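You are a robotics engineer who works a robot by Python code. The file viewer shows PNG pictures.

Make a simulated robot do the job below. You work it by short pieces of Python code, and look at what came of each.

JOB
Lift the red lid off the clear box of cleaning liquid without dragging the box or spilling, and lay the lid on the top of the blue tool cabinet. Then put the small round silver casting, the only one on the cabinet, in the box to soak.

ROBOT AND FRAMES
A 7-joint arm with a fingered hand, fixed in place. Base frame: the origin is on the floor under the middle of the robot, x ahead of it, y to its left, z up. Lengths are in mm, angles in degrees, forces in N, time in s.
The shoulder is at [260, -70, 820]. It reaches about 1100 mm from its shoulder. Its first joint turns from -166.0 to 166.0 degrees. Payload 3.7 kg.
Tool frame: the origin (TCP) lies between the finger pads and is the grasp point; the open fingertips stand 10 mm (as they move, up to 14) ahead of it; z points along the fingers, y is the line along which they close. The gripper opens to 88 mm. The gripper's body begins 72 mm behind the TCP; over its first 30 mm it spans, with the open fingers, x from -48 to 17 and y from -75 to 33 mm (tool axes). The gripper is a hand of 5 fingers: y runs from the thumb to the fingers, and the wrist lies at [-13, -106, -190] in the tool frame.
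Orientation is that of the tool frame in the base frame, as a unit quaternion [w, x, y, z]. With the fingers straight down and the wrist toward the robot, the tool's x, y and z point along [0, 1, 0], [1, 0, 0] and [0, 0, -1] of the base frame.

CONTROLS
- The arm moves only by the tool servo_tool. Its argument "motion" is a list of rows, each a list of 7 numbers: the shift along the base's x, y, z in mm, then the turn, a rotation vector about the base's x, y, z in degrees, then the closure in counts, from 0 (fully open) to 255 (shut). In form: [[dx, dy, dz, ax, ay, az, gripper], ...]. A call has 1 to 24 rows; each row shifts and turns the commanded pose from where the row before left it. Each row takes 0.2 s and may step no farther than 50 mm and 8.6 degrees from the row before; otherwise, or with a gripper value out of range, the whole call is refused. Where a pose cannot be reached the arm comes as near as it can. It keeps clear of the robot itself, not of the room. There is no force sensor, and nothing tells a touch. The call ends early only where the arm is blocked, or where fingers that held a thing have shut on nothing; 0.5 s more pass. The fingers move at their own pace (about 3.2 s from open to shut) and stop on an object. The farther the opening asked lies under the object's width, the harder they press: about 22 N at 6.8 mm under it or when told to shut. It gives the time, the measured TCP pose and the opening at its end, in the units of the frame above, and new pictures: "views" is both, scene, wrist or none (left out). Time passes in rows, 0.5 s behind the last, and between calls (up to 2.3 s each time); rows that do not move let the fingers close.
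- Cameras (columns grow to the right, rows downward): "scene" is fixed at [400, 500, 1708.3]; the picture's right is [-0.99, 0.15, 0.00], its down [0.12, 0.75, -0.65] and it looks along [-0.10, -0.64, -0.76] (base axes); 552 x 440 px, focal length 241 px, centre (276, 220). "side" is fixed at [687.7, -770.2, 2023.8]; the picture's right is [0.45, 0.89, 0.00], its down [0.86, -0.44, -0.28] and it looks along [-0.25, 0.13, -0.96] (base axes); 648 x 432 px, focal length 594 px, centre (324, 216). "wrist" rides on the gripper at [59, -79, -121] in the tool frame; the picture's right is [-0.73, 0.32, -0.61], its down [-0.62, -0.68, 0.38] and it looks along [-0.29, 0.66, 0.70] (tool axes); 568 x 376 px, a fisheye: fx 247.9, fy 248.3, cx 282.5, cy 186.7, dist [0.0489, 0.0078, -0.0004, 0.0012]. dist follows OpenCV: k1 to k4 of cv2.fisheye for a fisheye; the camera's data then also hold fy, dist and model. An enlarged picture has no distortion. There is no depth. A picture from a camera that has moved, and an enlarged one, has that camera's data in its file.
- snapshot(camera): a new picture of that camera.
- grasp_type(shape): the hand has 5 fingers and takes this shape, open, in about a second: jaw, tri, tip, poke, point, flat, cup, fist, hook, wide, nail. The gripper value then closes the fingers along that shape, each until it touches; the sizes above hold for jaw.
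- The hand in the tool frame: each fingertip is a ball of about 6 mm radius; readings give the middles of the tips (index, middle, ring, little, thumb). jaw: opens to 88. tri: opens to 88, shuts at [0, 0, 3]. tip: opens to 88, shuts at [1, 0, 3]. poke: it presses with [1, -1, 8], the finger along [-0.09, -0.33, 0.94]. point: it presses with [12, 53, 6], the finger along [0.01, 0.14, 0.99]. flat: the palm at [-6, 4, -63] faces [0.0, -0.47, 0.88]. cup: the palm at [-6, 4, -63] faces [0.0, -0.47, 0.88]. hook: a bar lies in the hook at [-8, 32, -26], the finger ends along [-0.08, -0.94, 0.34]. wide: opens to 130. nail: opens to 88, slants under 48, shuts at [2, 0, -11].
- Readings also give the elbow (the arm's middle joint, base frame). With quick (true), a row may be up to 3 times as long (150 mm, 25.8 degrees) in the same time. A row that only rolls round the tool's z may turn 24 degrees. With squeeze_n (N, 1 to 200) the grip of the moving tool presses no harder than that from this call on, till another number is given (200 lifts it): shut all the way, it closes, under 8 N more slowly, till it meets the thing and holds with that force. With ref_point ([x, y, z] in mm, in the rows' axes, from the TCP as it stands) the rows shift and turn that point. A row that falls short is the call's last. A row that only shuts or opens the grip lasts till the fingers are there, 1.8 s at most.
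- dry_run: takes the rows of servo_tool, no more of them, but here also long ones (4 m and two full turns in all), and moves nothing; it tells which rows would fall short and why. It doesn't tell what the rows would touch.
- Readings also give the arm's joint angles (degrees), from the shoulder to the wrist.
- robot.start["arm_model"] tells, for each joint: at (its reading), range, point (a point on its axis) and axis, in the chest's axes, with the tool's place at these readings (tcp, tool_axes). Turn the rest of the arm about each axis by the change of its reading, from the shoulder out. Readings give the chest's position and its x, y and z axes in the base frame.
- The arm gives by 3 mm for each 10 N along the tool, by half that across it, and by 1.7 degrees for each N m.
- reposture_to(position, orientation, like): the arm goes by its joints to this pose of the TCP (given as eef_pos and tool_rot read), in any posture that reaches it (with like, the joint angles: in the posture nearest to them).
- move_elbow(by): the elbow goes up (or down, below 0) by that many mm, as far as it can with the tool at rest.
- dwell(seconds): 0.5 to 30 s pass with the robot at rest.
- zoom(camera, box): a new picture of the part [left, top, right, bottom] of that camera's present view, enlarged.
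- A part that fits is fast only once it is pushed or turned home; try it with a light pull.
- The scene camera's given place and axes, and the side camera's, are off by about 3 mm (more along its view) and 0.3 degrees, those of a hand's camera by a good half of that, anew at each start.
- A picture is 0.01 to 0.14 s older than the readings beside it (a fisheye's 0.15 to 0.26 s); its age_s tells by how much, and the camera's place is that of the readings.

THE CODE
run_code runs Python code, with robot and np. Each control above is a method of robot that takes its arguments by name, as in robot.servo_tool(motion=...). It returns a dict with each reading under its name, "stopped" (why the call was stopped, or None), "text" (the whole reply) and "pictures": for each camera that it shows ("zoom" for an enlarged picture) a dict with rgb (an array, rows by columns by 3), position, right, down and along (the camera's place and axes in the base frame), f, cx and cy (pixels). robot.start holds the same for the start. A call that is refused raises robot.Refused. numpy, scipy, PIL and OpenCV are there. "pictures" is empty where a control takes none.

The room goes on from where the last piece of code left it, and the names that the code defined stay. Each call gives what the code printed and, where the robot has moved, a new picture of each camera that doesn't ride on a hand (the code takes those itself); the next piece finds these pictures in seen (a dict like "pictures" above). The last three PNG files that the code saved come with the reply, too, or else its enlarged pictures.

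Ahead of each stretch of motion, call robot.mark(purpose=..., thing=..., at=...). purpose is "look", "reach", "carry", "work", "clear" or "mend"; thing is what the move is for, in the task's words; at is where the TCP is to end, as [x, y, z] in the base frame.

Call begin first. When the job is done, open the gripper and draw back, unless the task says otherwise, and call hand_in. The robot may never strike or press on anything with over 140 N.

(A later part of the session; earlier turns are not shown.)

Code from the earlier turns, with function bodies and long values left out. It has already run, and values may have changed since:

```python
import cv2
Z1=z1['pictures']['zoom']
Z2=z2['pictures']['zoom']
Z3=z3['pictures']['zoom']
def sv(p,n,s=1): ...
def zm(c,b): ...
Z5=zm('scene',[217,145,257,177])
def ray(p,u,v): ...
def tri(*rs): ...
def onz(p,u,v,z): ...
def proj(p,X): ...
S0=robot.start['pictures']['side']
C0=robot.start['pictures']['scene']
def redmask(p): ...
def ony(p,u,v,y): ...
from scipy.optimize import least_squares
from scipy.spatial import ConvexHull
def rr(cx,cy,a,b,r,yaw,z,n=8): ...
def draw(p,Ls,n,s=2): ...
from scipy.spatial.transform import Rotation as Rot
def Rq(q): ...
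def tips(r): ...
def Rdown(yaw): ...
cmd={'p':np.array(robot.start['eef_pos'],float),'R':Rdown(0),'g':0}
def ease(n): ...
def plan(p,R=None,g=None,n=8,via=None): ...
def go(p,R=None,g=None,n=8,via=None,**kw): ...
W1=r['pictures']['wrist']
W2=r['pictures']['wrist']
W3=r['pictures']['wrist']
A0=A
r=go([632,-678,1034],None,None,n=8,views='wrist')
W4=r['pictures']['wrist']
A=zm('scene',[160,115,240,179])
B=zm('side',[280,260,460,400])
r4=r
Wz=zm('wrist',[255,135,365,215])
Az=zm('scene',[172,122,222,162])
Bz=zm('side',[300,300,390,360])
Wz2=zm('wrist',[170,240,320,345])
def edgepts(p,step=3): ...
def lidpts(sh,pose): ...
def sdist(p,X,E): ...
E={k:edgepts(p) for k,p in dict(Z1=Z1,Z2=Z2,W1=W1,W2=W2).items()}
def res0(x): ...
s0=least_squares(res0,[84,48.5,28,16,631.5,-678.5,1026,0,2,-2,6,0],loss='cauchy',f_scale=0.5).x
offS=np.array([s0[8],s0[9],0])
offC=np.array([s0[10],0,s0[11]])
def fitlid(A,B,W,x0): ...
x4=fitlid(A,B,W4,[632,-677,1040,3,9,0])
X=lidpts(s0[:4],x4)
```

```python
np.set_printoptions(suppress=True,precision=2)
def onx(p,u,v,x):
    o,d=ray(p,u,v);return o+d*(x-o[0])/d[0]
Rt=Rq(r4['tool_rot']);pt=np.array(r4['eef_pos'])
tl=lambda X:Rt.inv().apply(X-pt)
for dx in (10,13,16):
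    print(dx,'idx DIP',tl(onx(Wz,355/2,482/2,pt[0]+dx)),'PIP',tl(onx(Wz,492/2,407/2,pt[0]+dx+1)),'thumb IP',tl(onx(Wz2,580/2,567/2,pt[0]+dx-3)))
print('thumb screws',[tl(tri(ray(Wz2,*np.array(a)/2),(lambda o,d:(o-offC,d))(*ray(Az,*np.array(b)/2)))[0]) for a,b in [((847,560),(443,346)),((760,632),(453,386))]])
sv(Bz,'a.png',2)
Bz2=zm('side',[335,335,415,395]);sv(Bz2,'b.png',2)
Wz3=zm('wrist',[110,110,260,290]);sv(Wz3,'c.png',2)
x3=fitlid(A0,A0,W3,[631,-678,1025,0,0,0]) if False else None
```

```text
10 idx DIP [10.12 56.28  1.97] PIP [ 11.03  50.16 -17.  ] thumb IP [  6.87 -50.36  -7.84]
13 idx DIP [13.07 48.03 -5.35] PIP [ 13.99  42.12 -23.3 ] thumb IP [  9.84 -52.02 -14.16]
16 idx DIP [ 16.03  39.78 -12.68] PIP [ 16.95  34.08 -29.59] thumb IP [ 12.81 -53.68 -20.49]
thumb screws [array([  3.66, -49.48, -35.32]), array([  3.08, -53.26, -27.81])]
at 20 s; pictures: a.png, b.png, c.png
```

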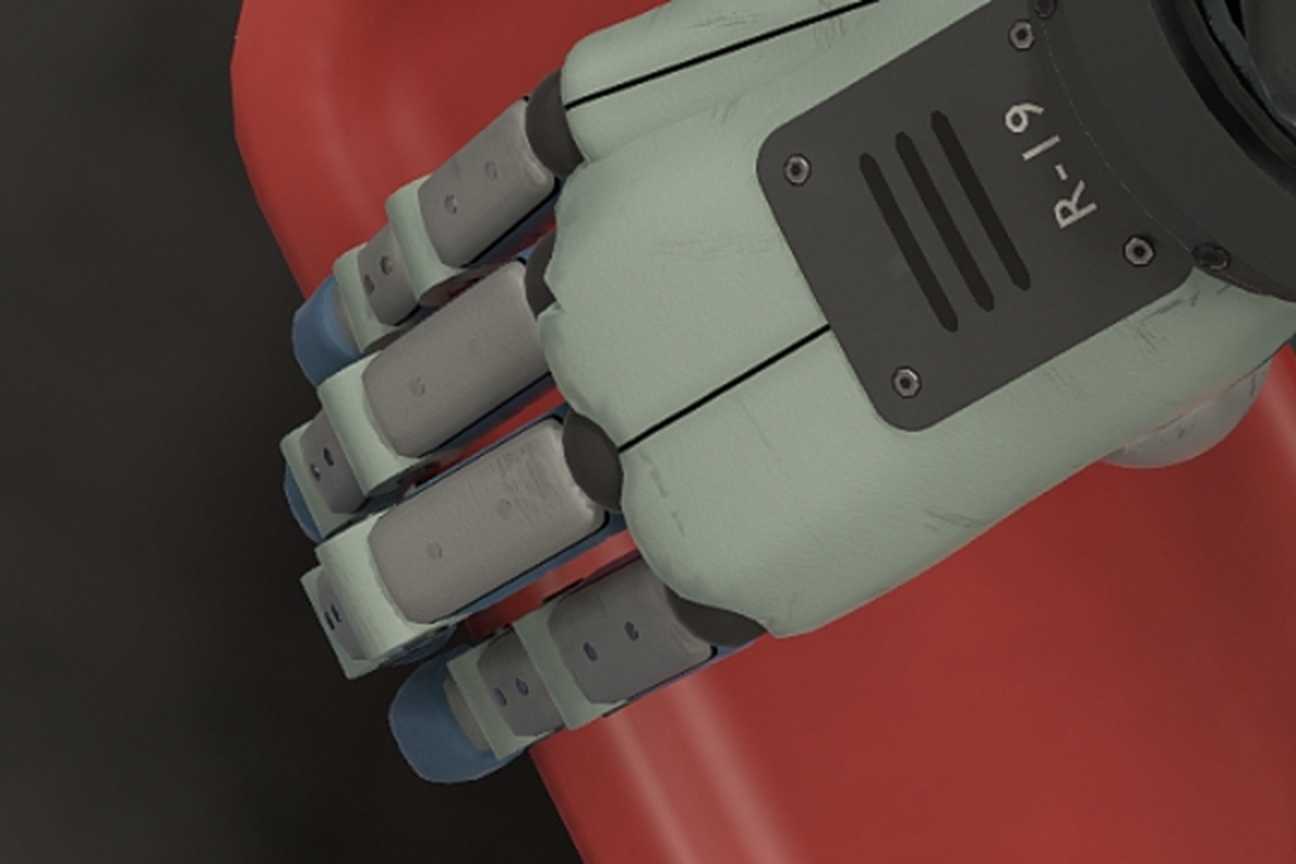

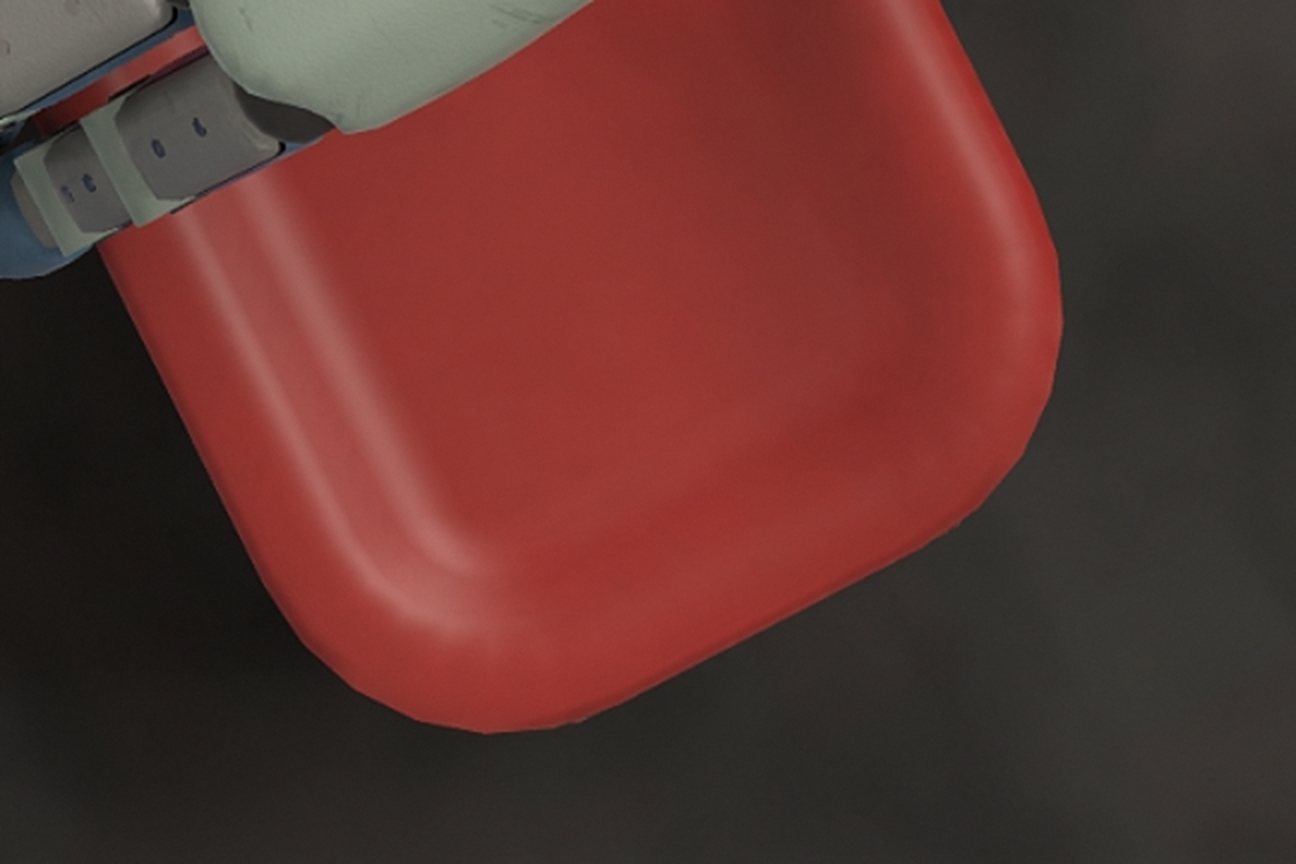

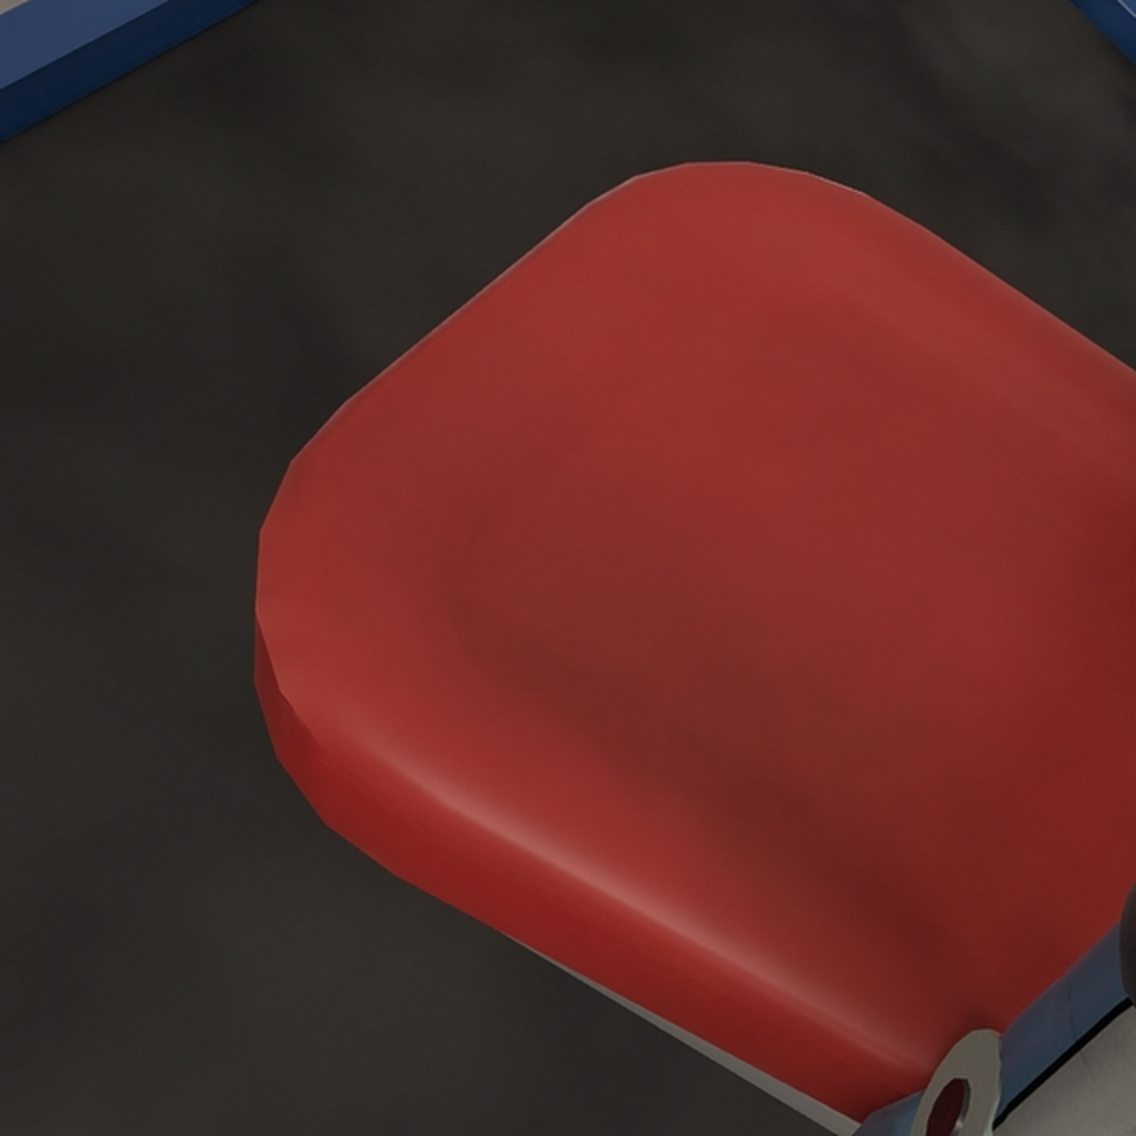

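```python
def lidstate(r,x0,boxA=[160,112,240,176],boxB=[280,260,460,400]):
    W=robot.snapshot(camera='wrist')['pictures']['wrist']
    A=zm('scene',boxA);B=zm('side',boxB)
    x=fitlid(A,B,W,x0);print('lid',x)
    print(Rot.from_rotvec(x[3:],degrees=True).inv().apply(tips(r)-x[:3]).round(1))
    draw(A,[],'a.png');draw(B,[],'b.png');draw(W,[],'c.png')
    return x,A,B,W
x4b,A4,B4,W4b=lidstate(r4,x4)
if np.abs(x4b-x4).max()<0.8:
    rows=[[1.5,-0.6,0.5,0,0,0,100],[1,-0.3,1.5,0,0,0,100],[0.5,-0.1,2,0,0,0,100],[0,0,1,0,0,0,100]]
    r5=robot.servo_tool(motion=rows);cmd['p']=cmd['p']+np.array(rows)[:,:3].sum(0)
    print(r5['text'])
    x5,A5,B5,W5=lidstate(r5,x4+[3,-1,5,0,0,0])
```

```text
lid [ 632.41 -678.34 1038.28    4.73    9.58   -0.32]
[[  3.7 -53.5   2.3]
 [-10.6 -52.5  -1.5]
 [-24.5 -53.2   0.5]
 [-39.2 -45.1  10.7]
 [ -0.8  53.5  -5.5]]
clock: 26.4
eef_pos: [635.2, -678.8, 1040.1]
tool_rot: [-0.001, 1.0, -0.001, -0.002]
grip_width: 92.7
shape: wide
fingertips: [[5.1, 53.4, 0.6], [-9.0, 52.2, 1.9], [-22.8, 51.5, -0.8], [-35.8, 45.9, -15.3], [0.5, -53.8, -1.0]]
joint angles: [-89.5, -29.3, -122.6, 76.5, -56.6, 67.2, 62.2]
elbow: [294.4, -316.9, 1213.1]
joints allow a turn about the tool's z of: [70.0, -140.0]
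chest position: [261.4, -1.9, 819.1]
chest axes: [[1.0, 0.0, -0.0009], [0.0, 1.0, 0.0013], [0.0009, -0.0013, 1.0]]
lid [ 635.13 -679.76 1043.64    4.46    9.36   -0.36]
[[  5.7 -52.6   0.7]
 [ -8.  -51.6  -2.9]
 [-22.1 -50.8  -2.5]
 [-37.2 -44.3   9.3]
 [  1.1  54.4  -6.6]]
at 28 s; pictures: scene, side, a.png, b.png, c.png
```

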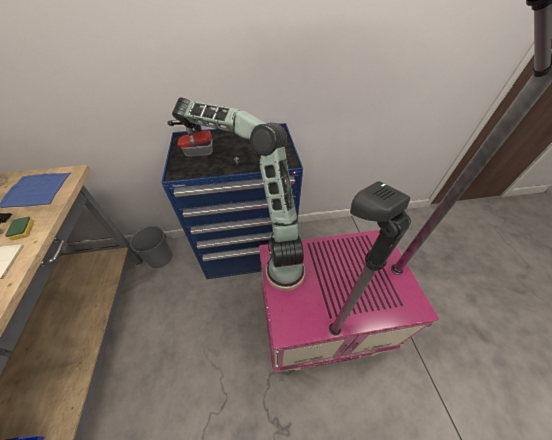

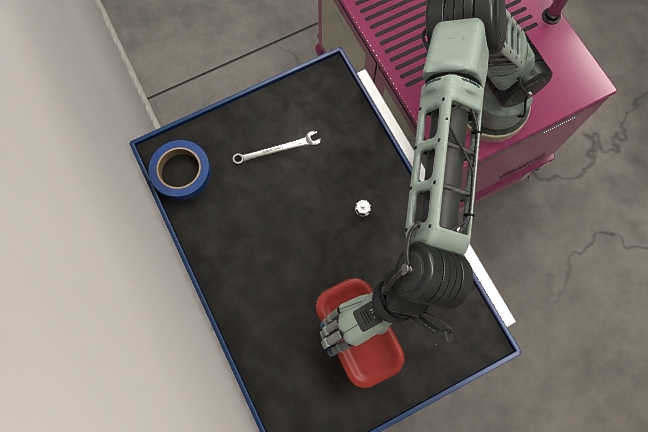

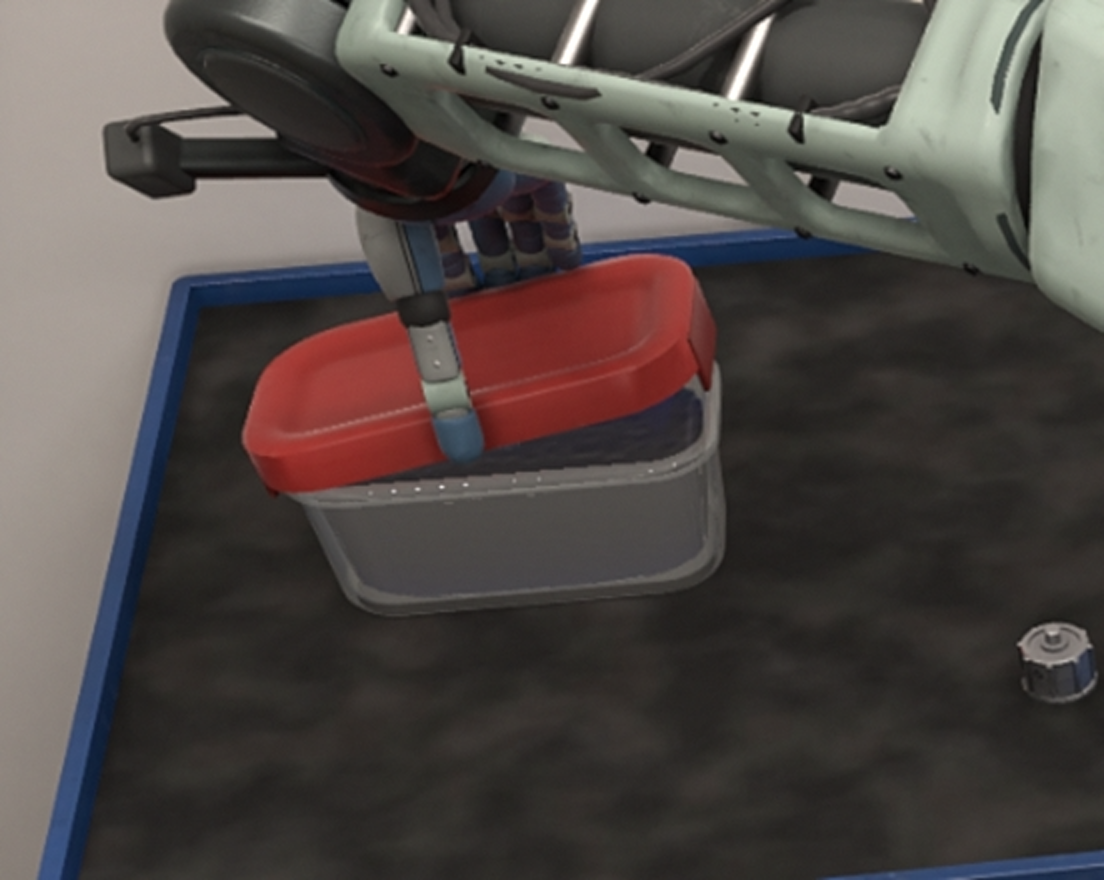

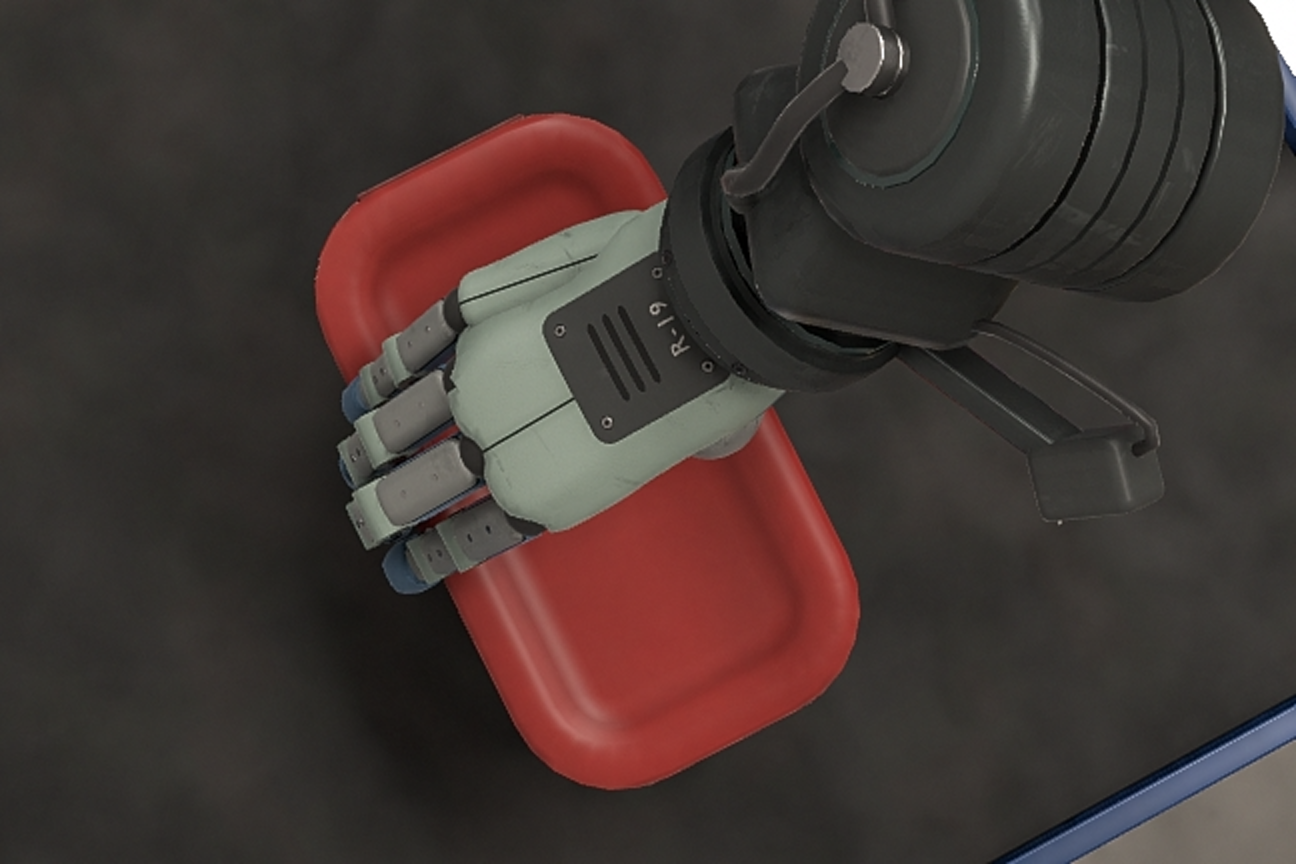

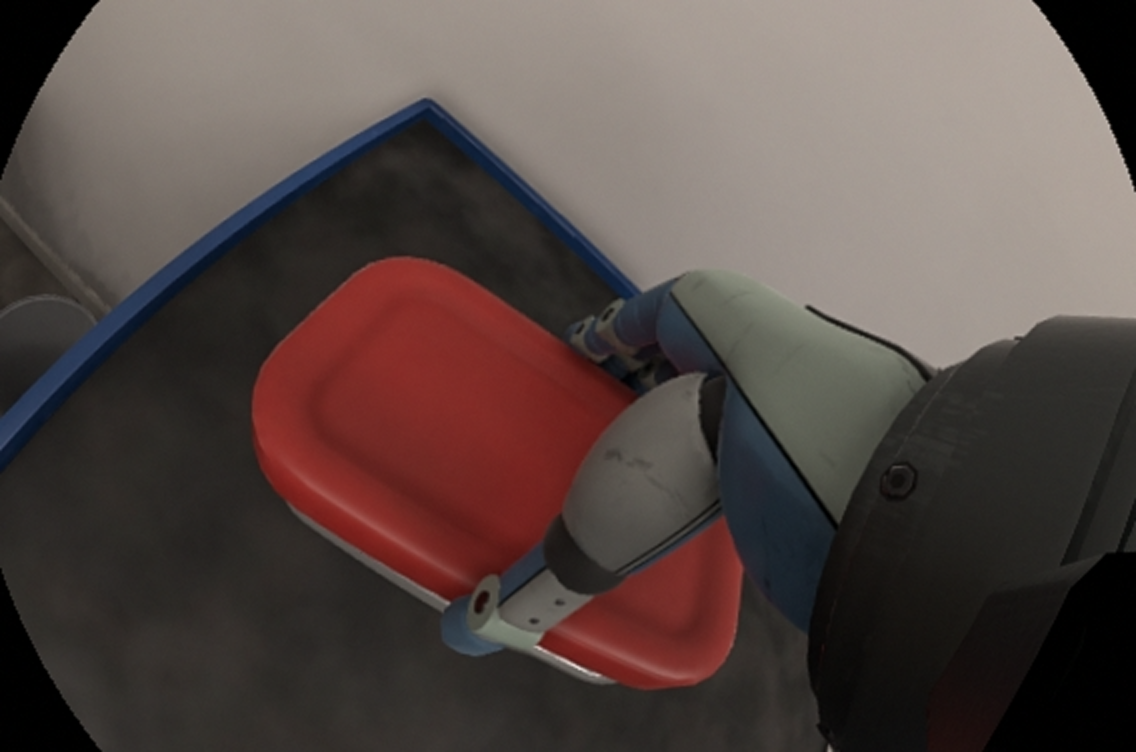

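```python
Rlev=Rot.from_rotvec(x5[3:],degrees=True).inv()*cmd['R']
r6=go(cmd['p']+[1,-0.5,30],Rlev,None,n=8)
x6,A6,B6,W6=lidstate(r6,np.r_[x5[:3]+[0,0,30],0,0,0])
```

```text
None clock: 33.3
eef_pos: [634.6, -680.7, 1071.8]
tool_rot: [0.04, 0.996, 0.004, 0.081]
grip_width: 92.7
shape: wide
fingertips: [[5.1, 55.6, 0.2], [-8.4, 52.9, 2.4], [-23.5, 52.7, 0.2], [-35.8, 45.9, -15.3], [-0.6, -52.9, -1.2]]
joint angles: [-83.2, -25.7, -119.2, 79.9, -54.5, 57.1, 65.9]
elbow: [270.6, -292.5, 1230.3]
joints allow a turn about the tool's z of: [80.0, -150.0]
chest position: [261.4, -1.9, 819.1]
chest axes: [[1.0, 0.0, -0.0009], [0.0, 1.0, 0.0013], [0.0009, -0.0013, 1.0]]
lid [ 634.48 -679.66 1073.52    0.37   -1.36    0.03]
[[  5.3 -56.4   3.6]
 [ -7.8 -54.1  -0.6]
 [-23.  -53.9  -0.6]
 [-37.4 -46.   12.4]
 [ -0.8  51.7  -5.2]]
at 35 s; pictures: scene, side, a.png, b.png, c.png
```

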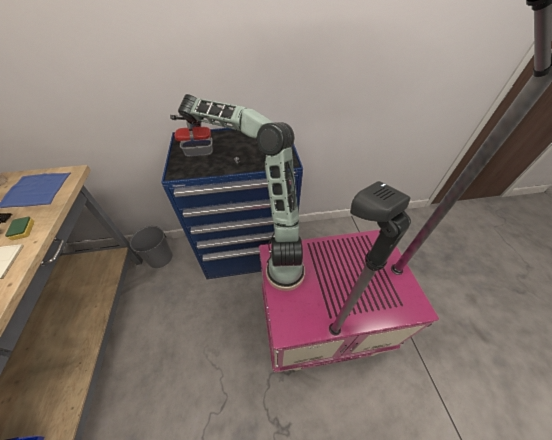

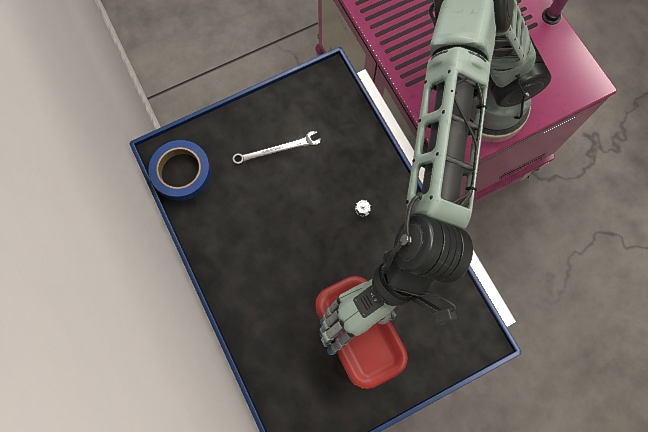

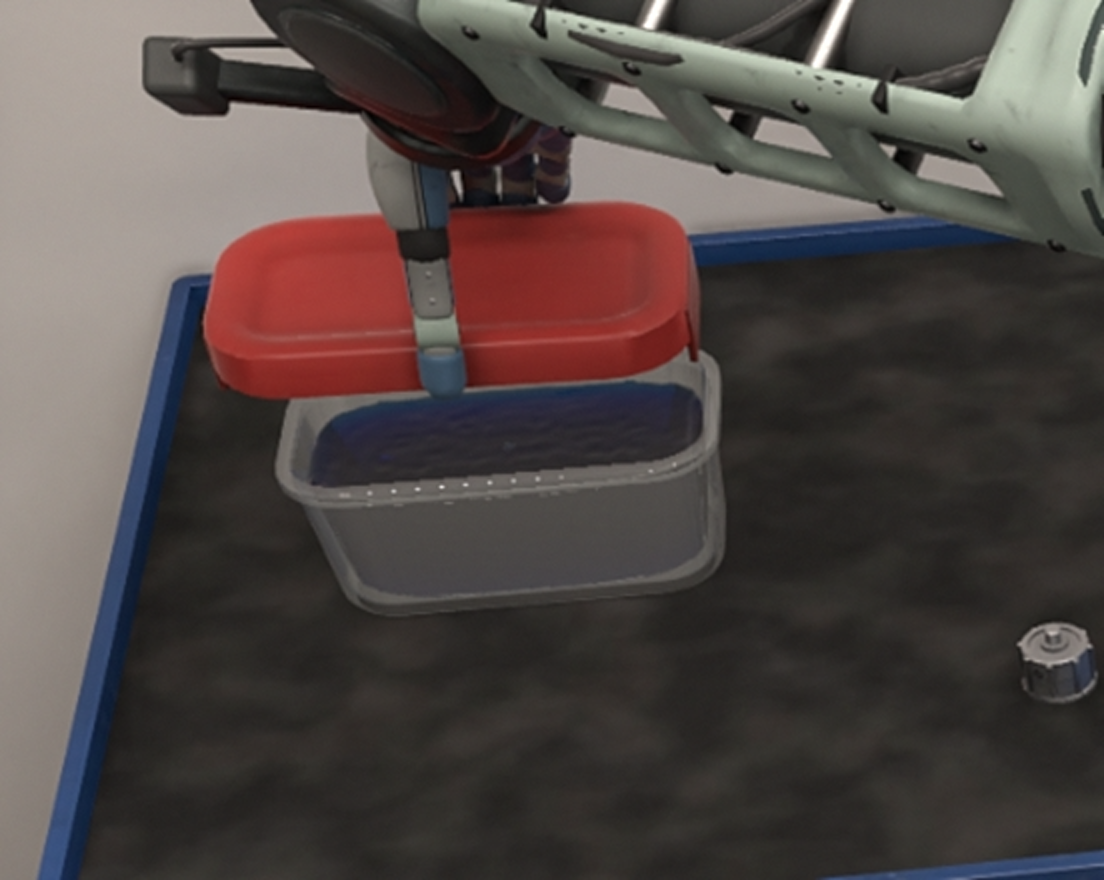

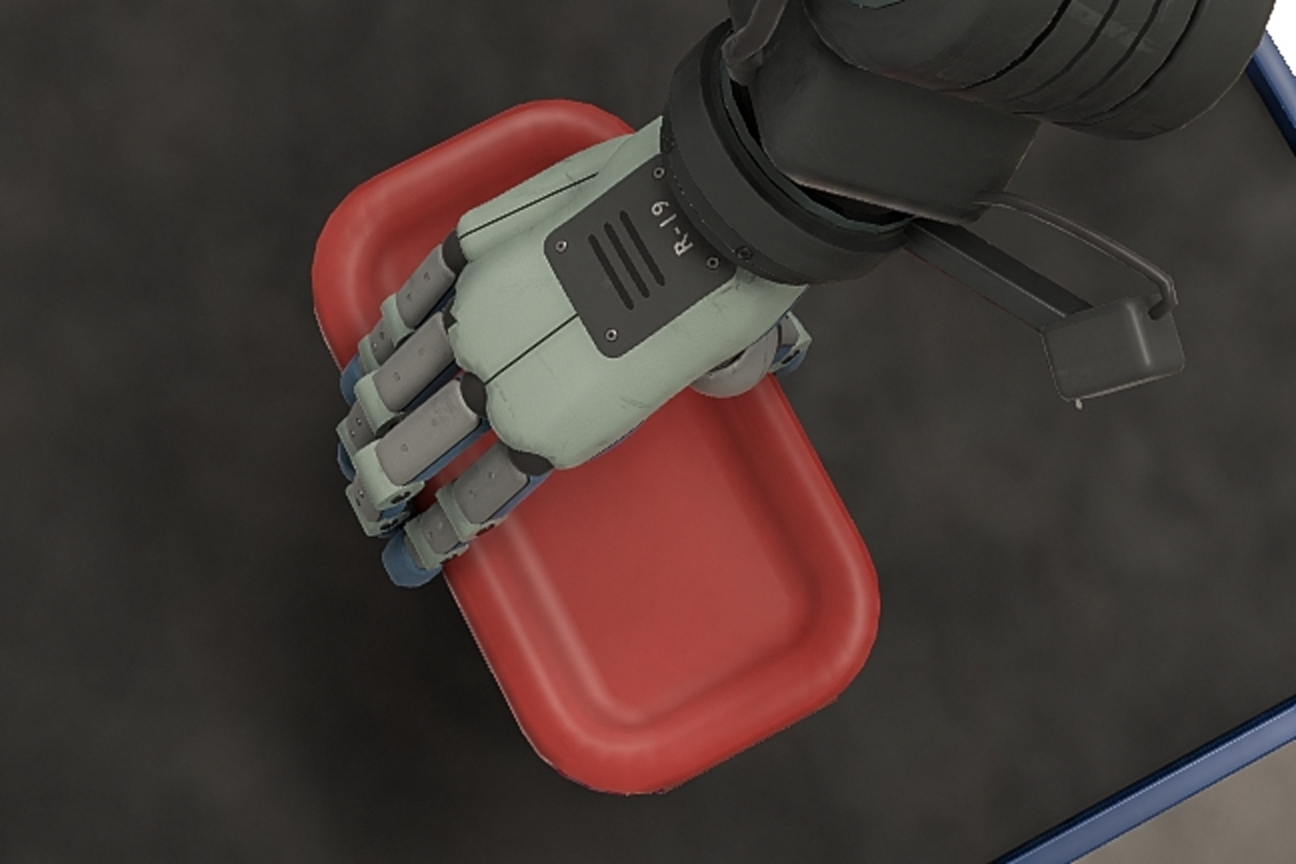

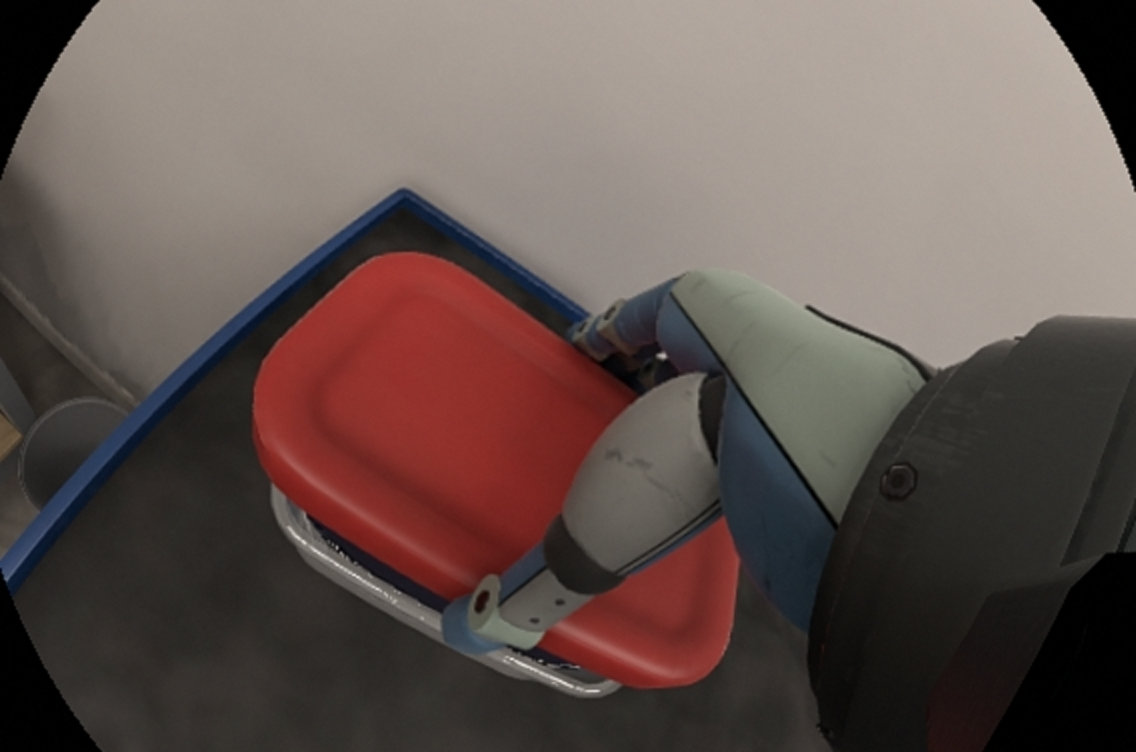

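```python
robot.mark(purpose='carry',thing='red lid',at=[410,-730,981])
Rl=Rot.from_rotvec([-0.3,1.1,0],degrees=True)*cmd['R']
tgt=[410,-730,985];via=[[420,-728,1078],[405,-730,1078]]
rows,_=plan(tgt,Rl,None,18,via)
P=cmd['p']+np.cumsum(np.array(rows)[:,:3],0)
print(np.c_[P,np.linalg.norm(np.array(rows)[:,:3],axis=1)])
assert all((p[2]>1058) or (p[0]<450) for p in P)
r7=go(tgt,Rl,None,18,via)
cA=proj(C0,[410,-730,985])[0];cB=proj(S0,[410,-730,985])[0]
bA=[int(cA[0]-40),int(cA[1]-32),int(cA[0]+40),int(cA[1]+32)];bB=[int(cB[0]-90),int(cB[1]-70),int(cB[0]+90),int(cB[1]+70)]
x7,A7,B7,W7=lidstate(r7,np.r_[410,-730,989,0,0,0],bA,bB)
```

```text
[[ 630.27 -680.79 1069.24    5.88]
 [ 614.48 -684.33 1069.89   16.2 ]
 [ 591.24 -689.53 1070.82   23.84]
 [ 563.46 -695.73 1071.81   28.47]
 [ 534.02 -702.28 1072.57   30.18]
 [ 505.38 -708.62 1072.72   29.33]
 [ 479.46 -714.33 1071.84   26.55]
 [ 457.51 -719.14 1069.47   22.59]
 [ 440.12 -722.94 1065.25   18.29]
 [ 427.3  -725.73 1058.92   14.57]
 [ 418.61 -727.63 1050.44   12.29]
 [ 413.3  -728.82 1040.04   11.73]
 [ 410.52 -729.49 1028.26   12.12]
 [ 409.43 -729.81 1015.94   12.38]
 [ 409.29 -729.95 1004.17   11.77]
 [ 409.56 -729.99  994.24    9.93]
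 [ 409.87 -730.    987.47    6.78]
 [ 410.   -730.    985.      2.47]]
None clock: 39.7
eef_pos: [409.4, -730.0, 986.2]
tool_rot: [0.041, 0.997, 0.005, 0.072]
grip_width: 93.3
shape: wide
fingertips: [[5.1, 55.6, 0.2], [-8.4, 52.9, 2.4], [-23.5, 52.7, 0.2], [-35.8, 45.9, -15.3], [-0.6, -52.9, -1.2]]
joint angles: [-52.7, -23.1, -115.6, 96.8, -46.5, 36.0, 49.0]
elbow: [169.3, -250.9, 1242.4]
joints allow a turn about the tool's z of: [120.0, -150.0]
chest position: [261.2, -1.9, 819.2]
chest axes: [[1.0, 0.0, -0.0007], [0.0, 1.0, 0.0013], [0.0007, -0.0013, 1.0]]
lid [ 409.05 -730.89  990.1    -0.67   -1.3    -0.04]
[[  5.7 -54.5   0.4]
 [ -7.4 -52.1  -3.6]
 [-22.7 -52.   -3.2]
 [-36.8 -44.3  10.2]
 [ -0.8  53.8  -6.5]]
at 42 s; pictures: scene, side, a.png, b.png, c.png
```

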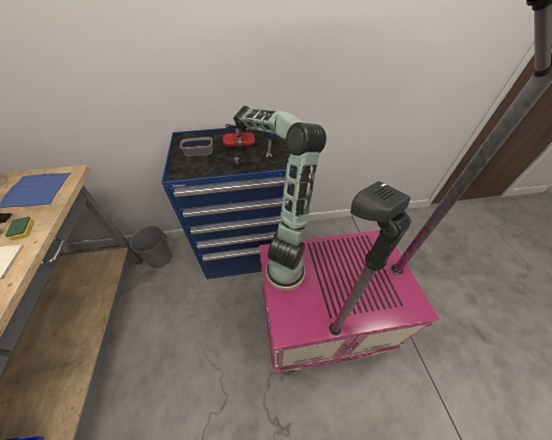

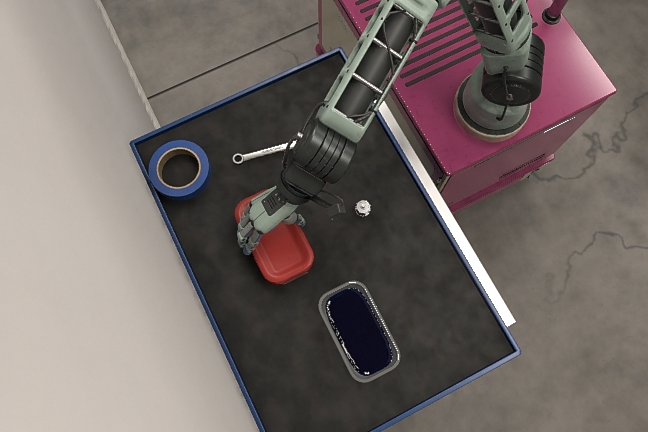

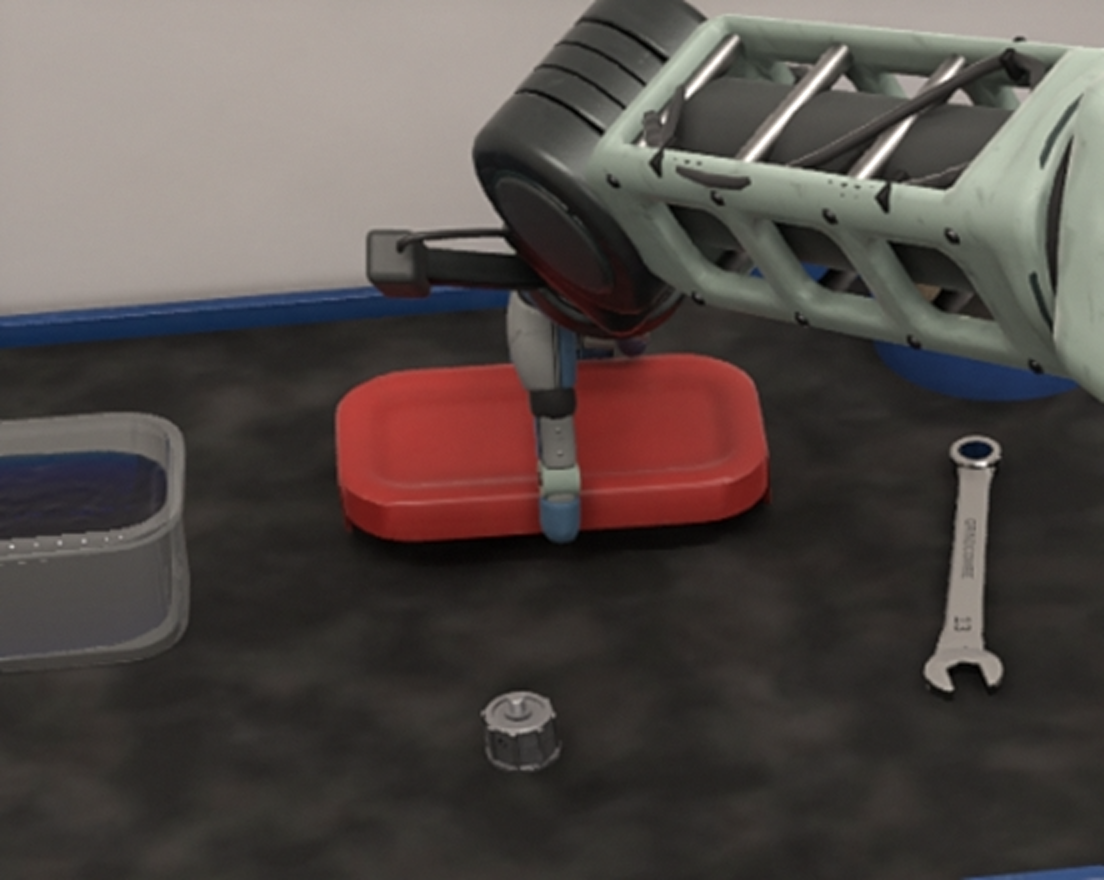

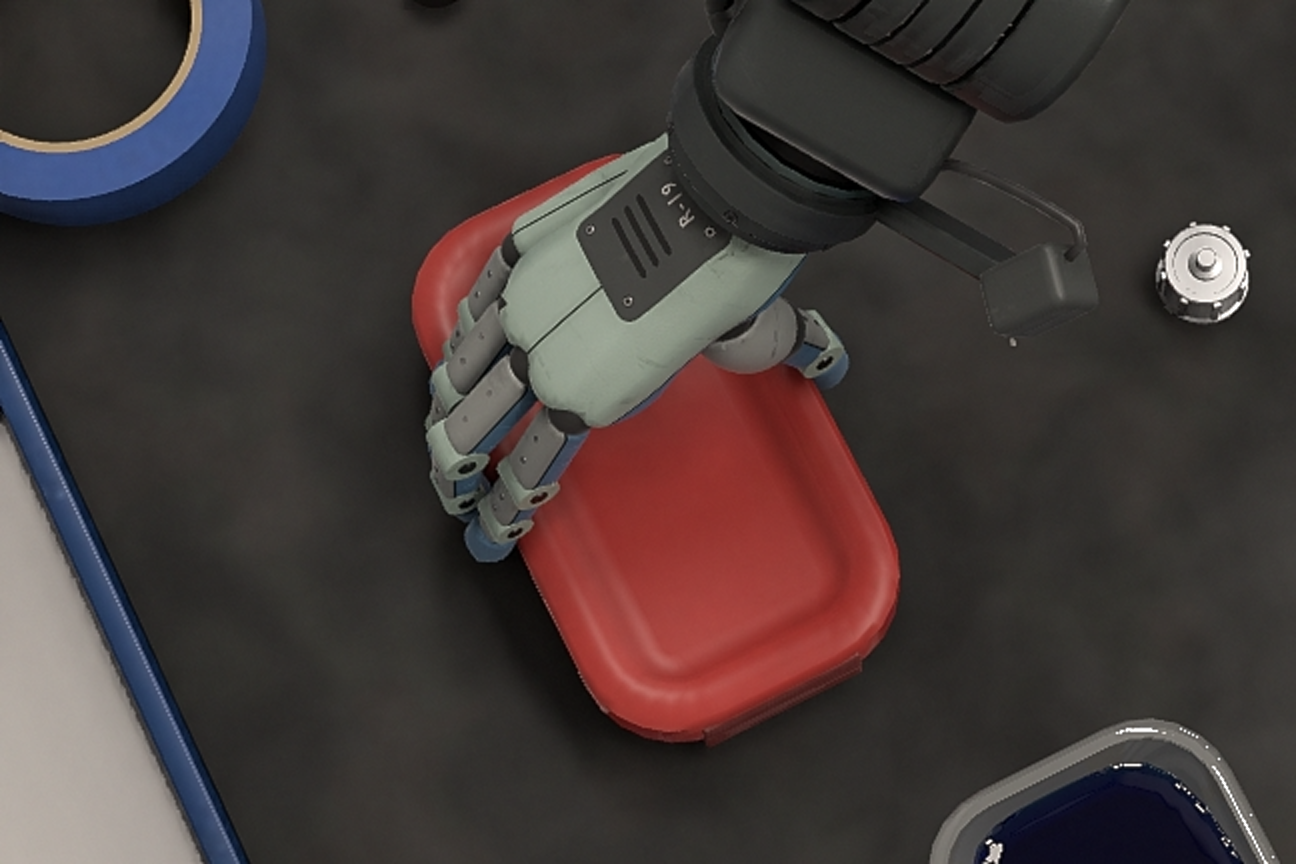

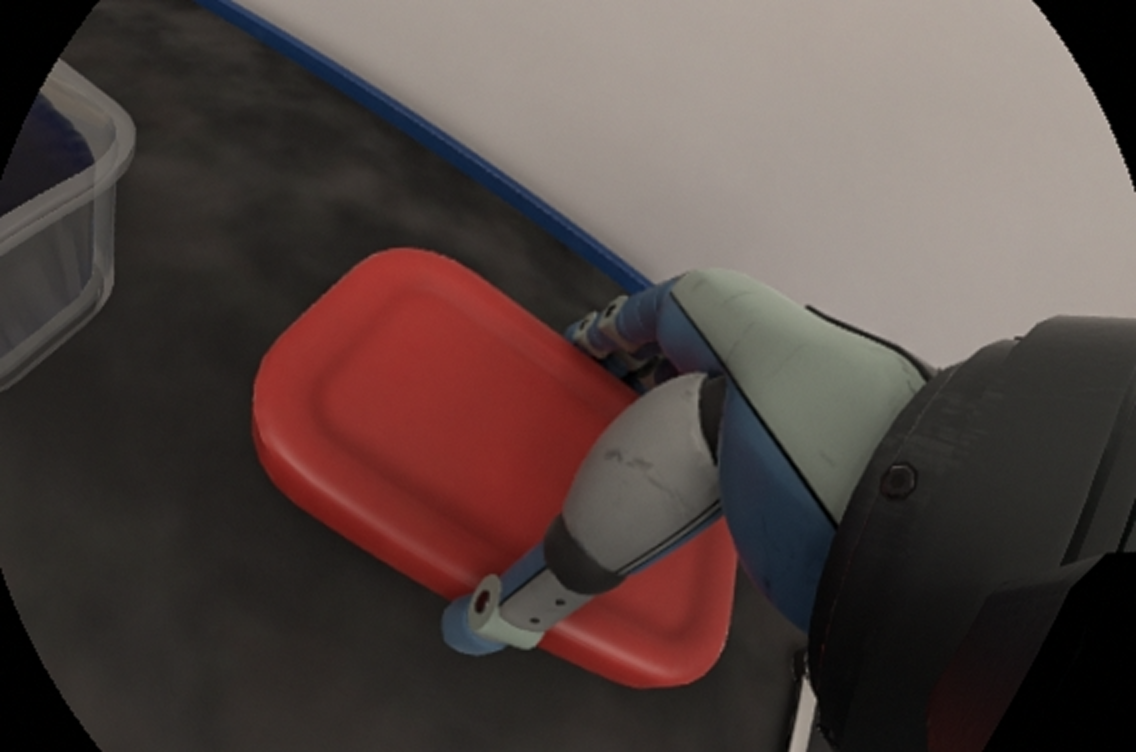

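```python
Rl=Rot.from_rotvec([0.5,1.2,0],degrees=True)*cmd['R']
r8=go([410,-730,978],Rl,None,4)
x8,A8,B8,W8=lidstate(r8,np.r_[410,-730,985,0,0,0],bA,bB)
```

```text
None clock: 45.7
eef_pos: [409.6, -731.3, 980.1]
tool_rot: [0.038, 0.998, 0.004, 0.059]
grip_width: 93.5
shape: wide
fingertips: [[5.0, 54.3, 0.3], [-8.4, 52.9, 2.4], [-23.5, 53.4, -0.7], [-35.8, 45.9, -15.3], [-0.6, -52.9, -1.2]]
joint angles: [-53.9, -23.2, -116.7, 97.0, -47.8, 36.8, 49.5]
elbow: [171.9, -254.5, 1240.1]
joints allow a turn about the tool's z of: [120.0, -150.0]
chest position: [261.3, -1.9, 819.2]
chest axes: [[1.0, 0.0, -0.0007], [0.0, 1.0, 0.0013], [0.0007, -0.0013, 1.0]]
lid [ 408.11 -730.77  983.73   -0.42    0.16    0.1 ]
[[  6.6 -54.6   0.4]
 [ -6.5 -53.5  -3.4]
 [-21.8 -54.   -2.1]
 [-35.8 -45.6  10.4]
 [  0.7  52.3  -6.2]]
at 48 s; pictures: scene, side, a.png, b.png, c.png
```

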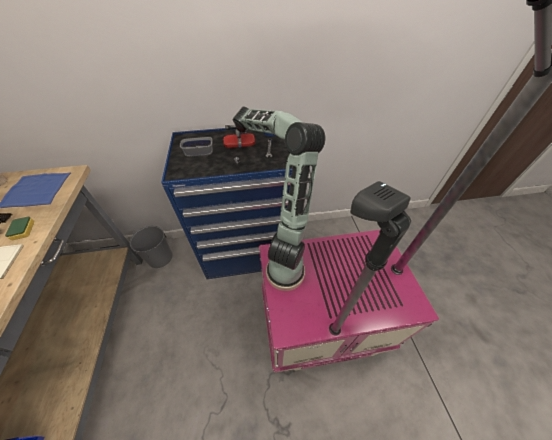

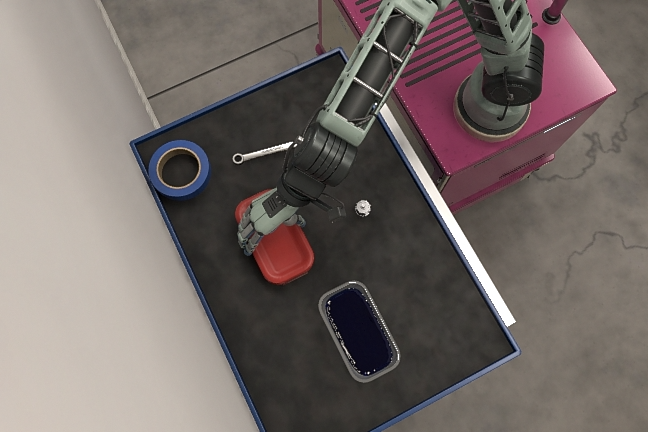

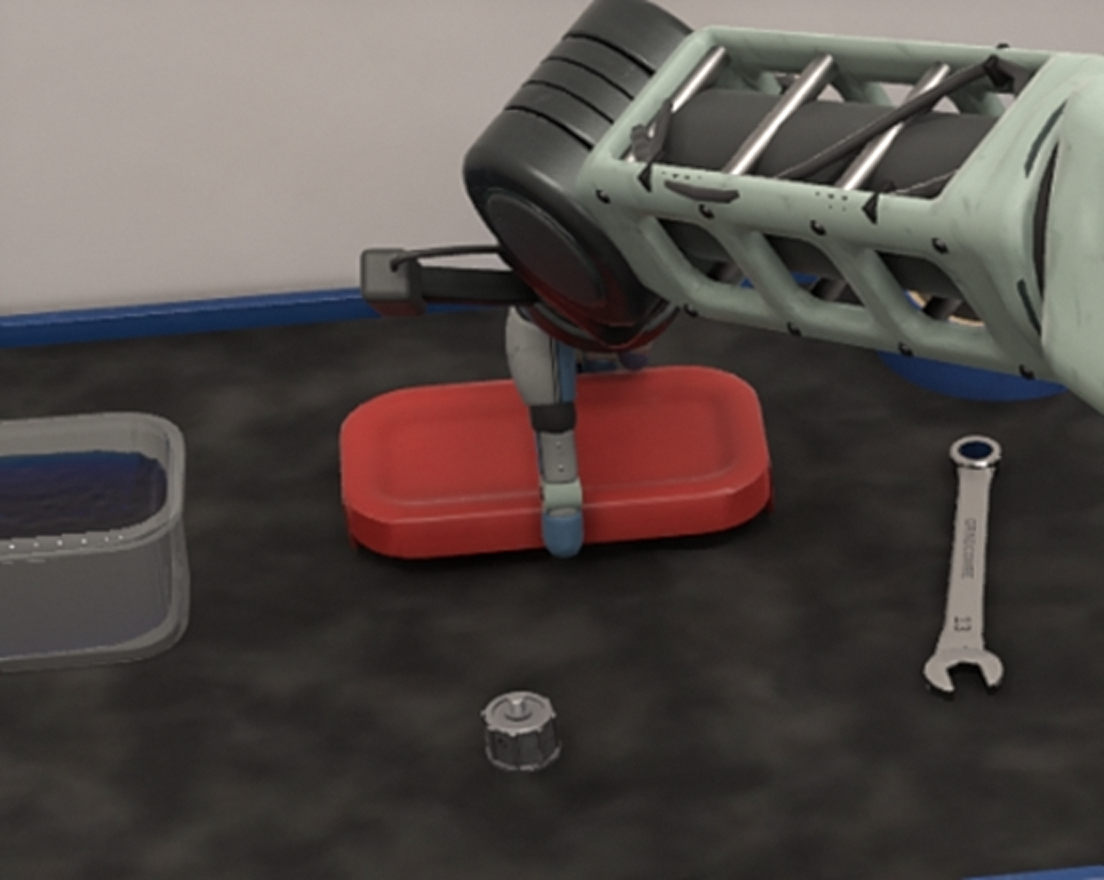

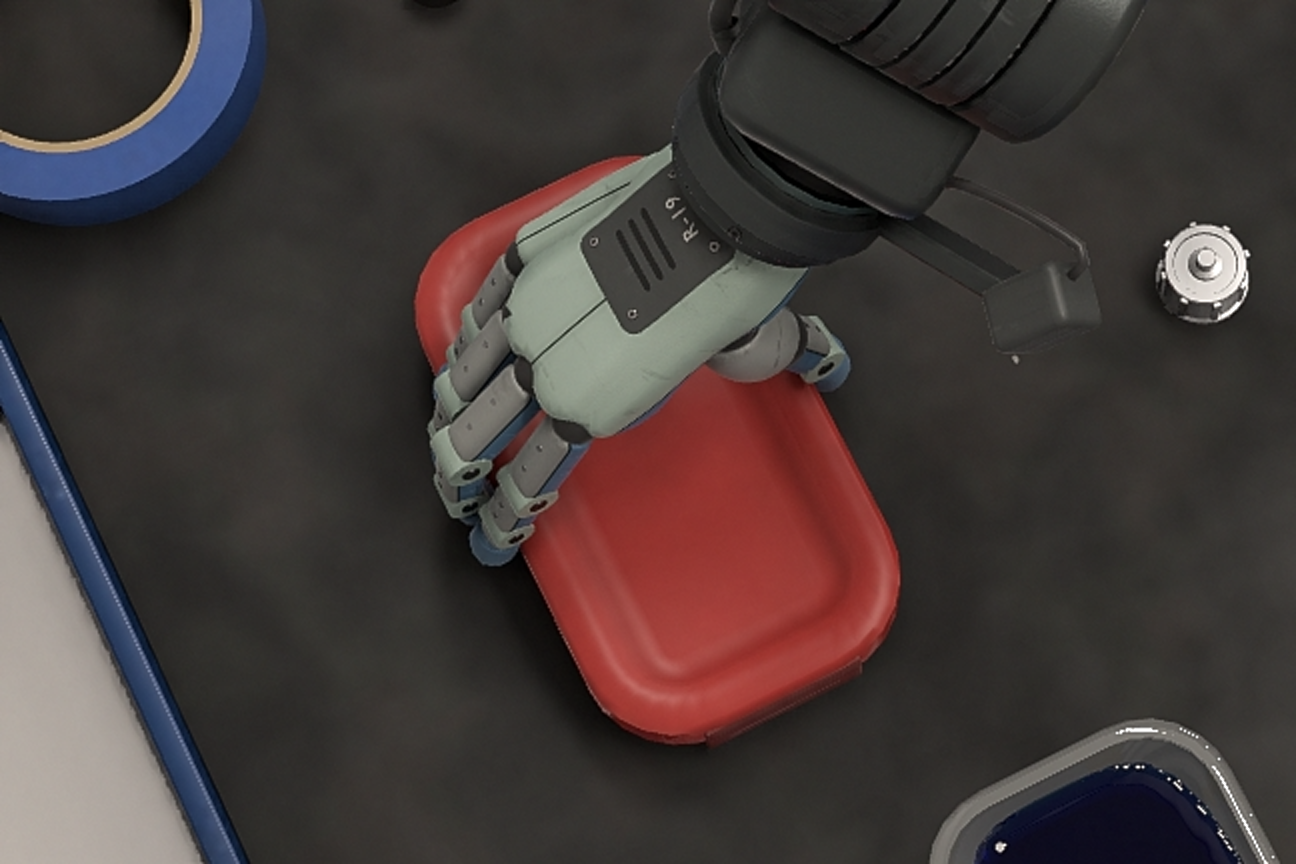

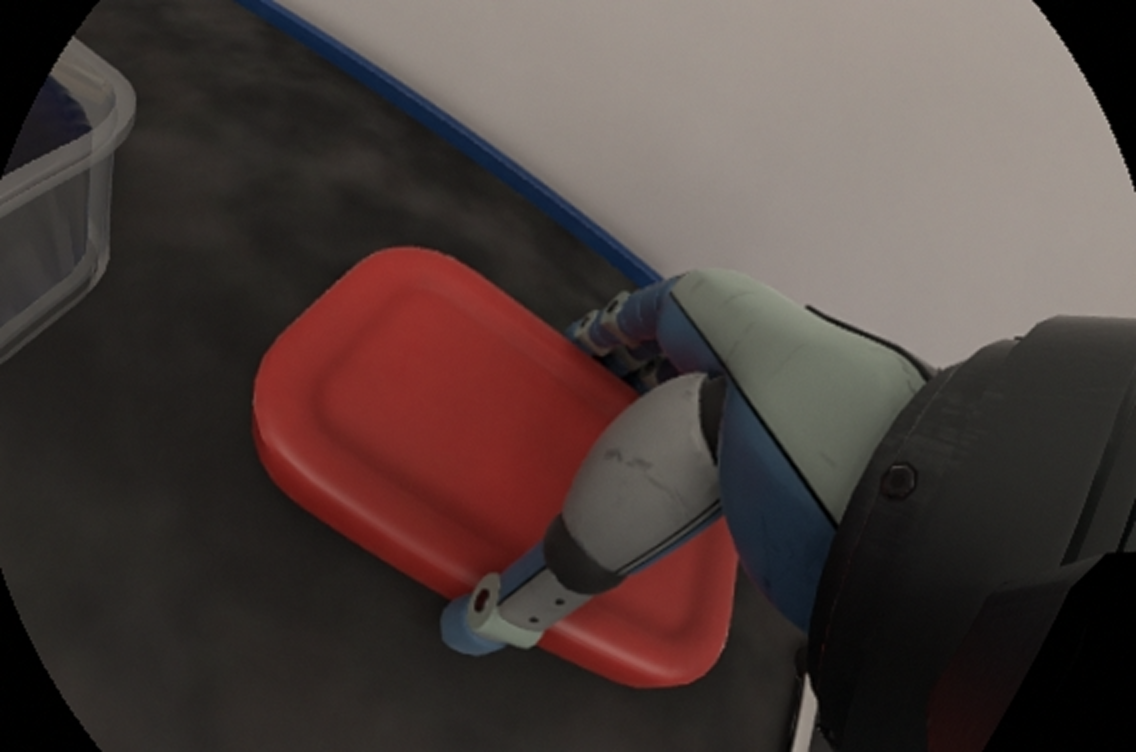

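```python
Wb=zm('wrist',[0,10,120,190])
Sb=zm('side',[300,272,420,392]);Cb=zm('scene',[172,126,222,166])
Cl=zm('scene',[216,122,262,158])
sv(Wb,'a.png',2);sv(Sb,'b.png',2);sv(np.hstack([Cb['rgb'],Cl['rgb']]),'c.png',1.6)
def rS(p,u,v):
    o,d=ray(p,u,v);return o-offS,d
def rC(p,u,v):
    o,d=ray(p,u,v);return o-offC,d
print('casting pin',tri(rS(Z3,314,205),rC(Z5,402/1.5,264/1.5)))
print('casting top',tri(rS(Z3,313,210),rC(Z5,404/1.5,284/1.5)))
print('casting base',tri(rS(Z3,309.5,226),rC(Z5,413/1.5,338/1.5)))
```

```text
casting pin (array([ 432.1, -560.5,  981. ]), [0.0, 0.0])
casting top (array([ 432.1, -560.3,  975.4]), [0.3, 0.3])
casting base (array([ 431.9, -560.2,  959.4]), [0.2, 0.2])
at 52 s; pictures: a.png, b.png, c.png
```

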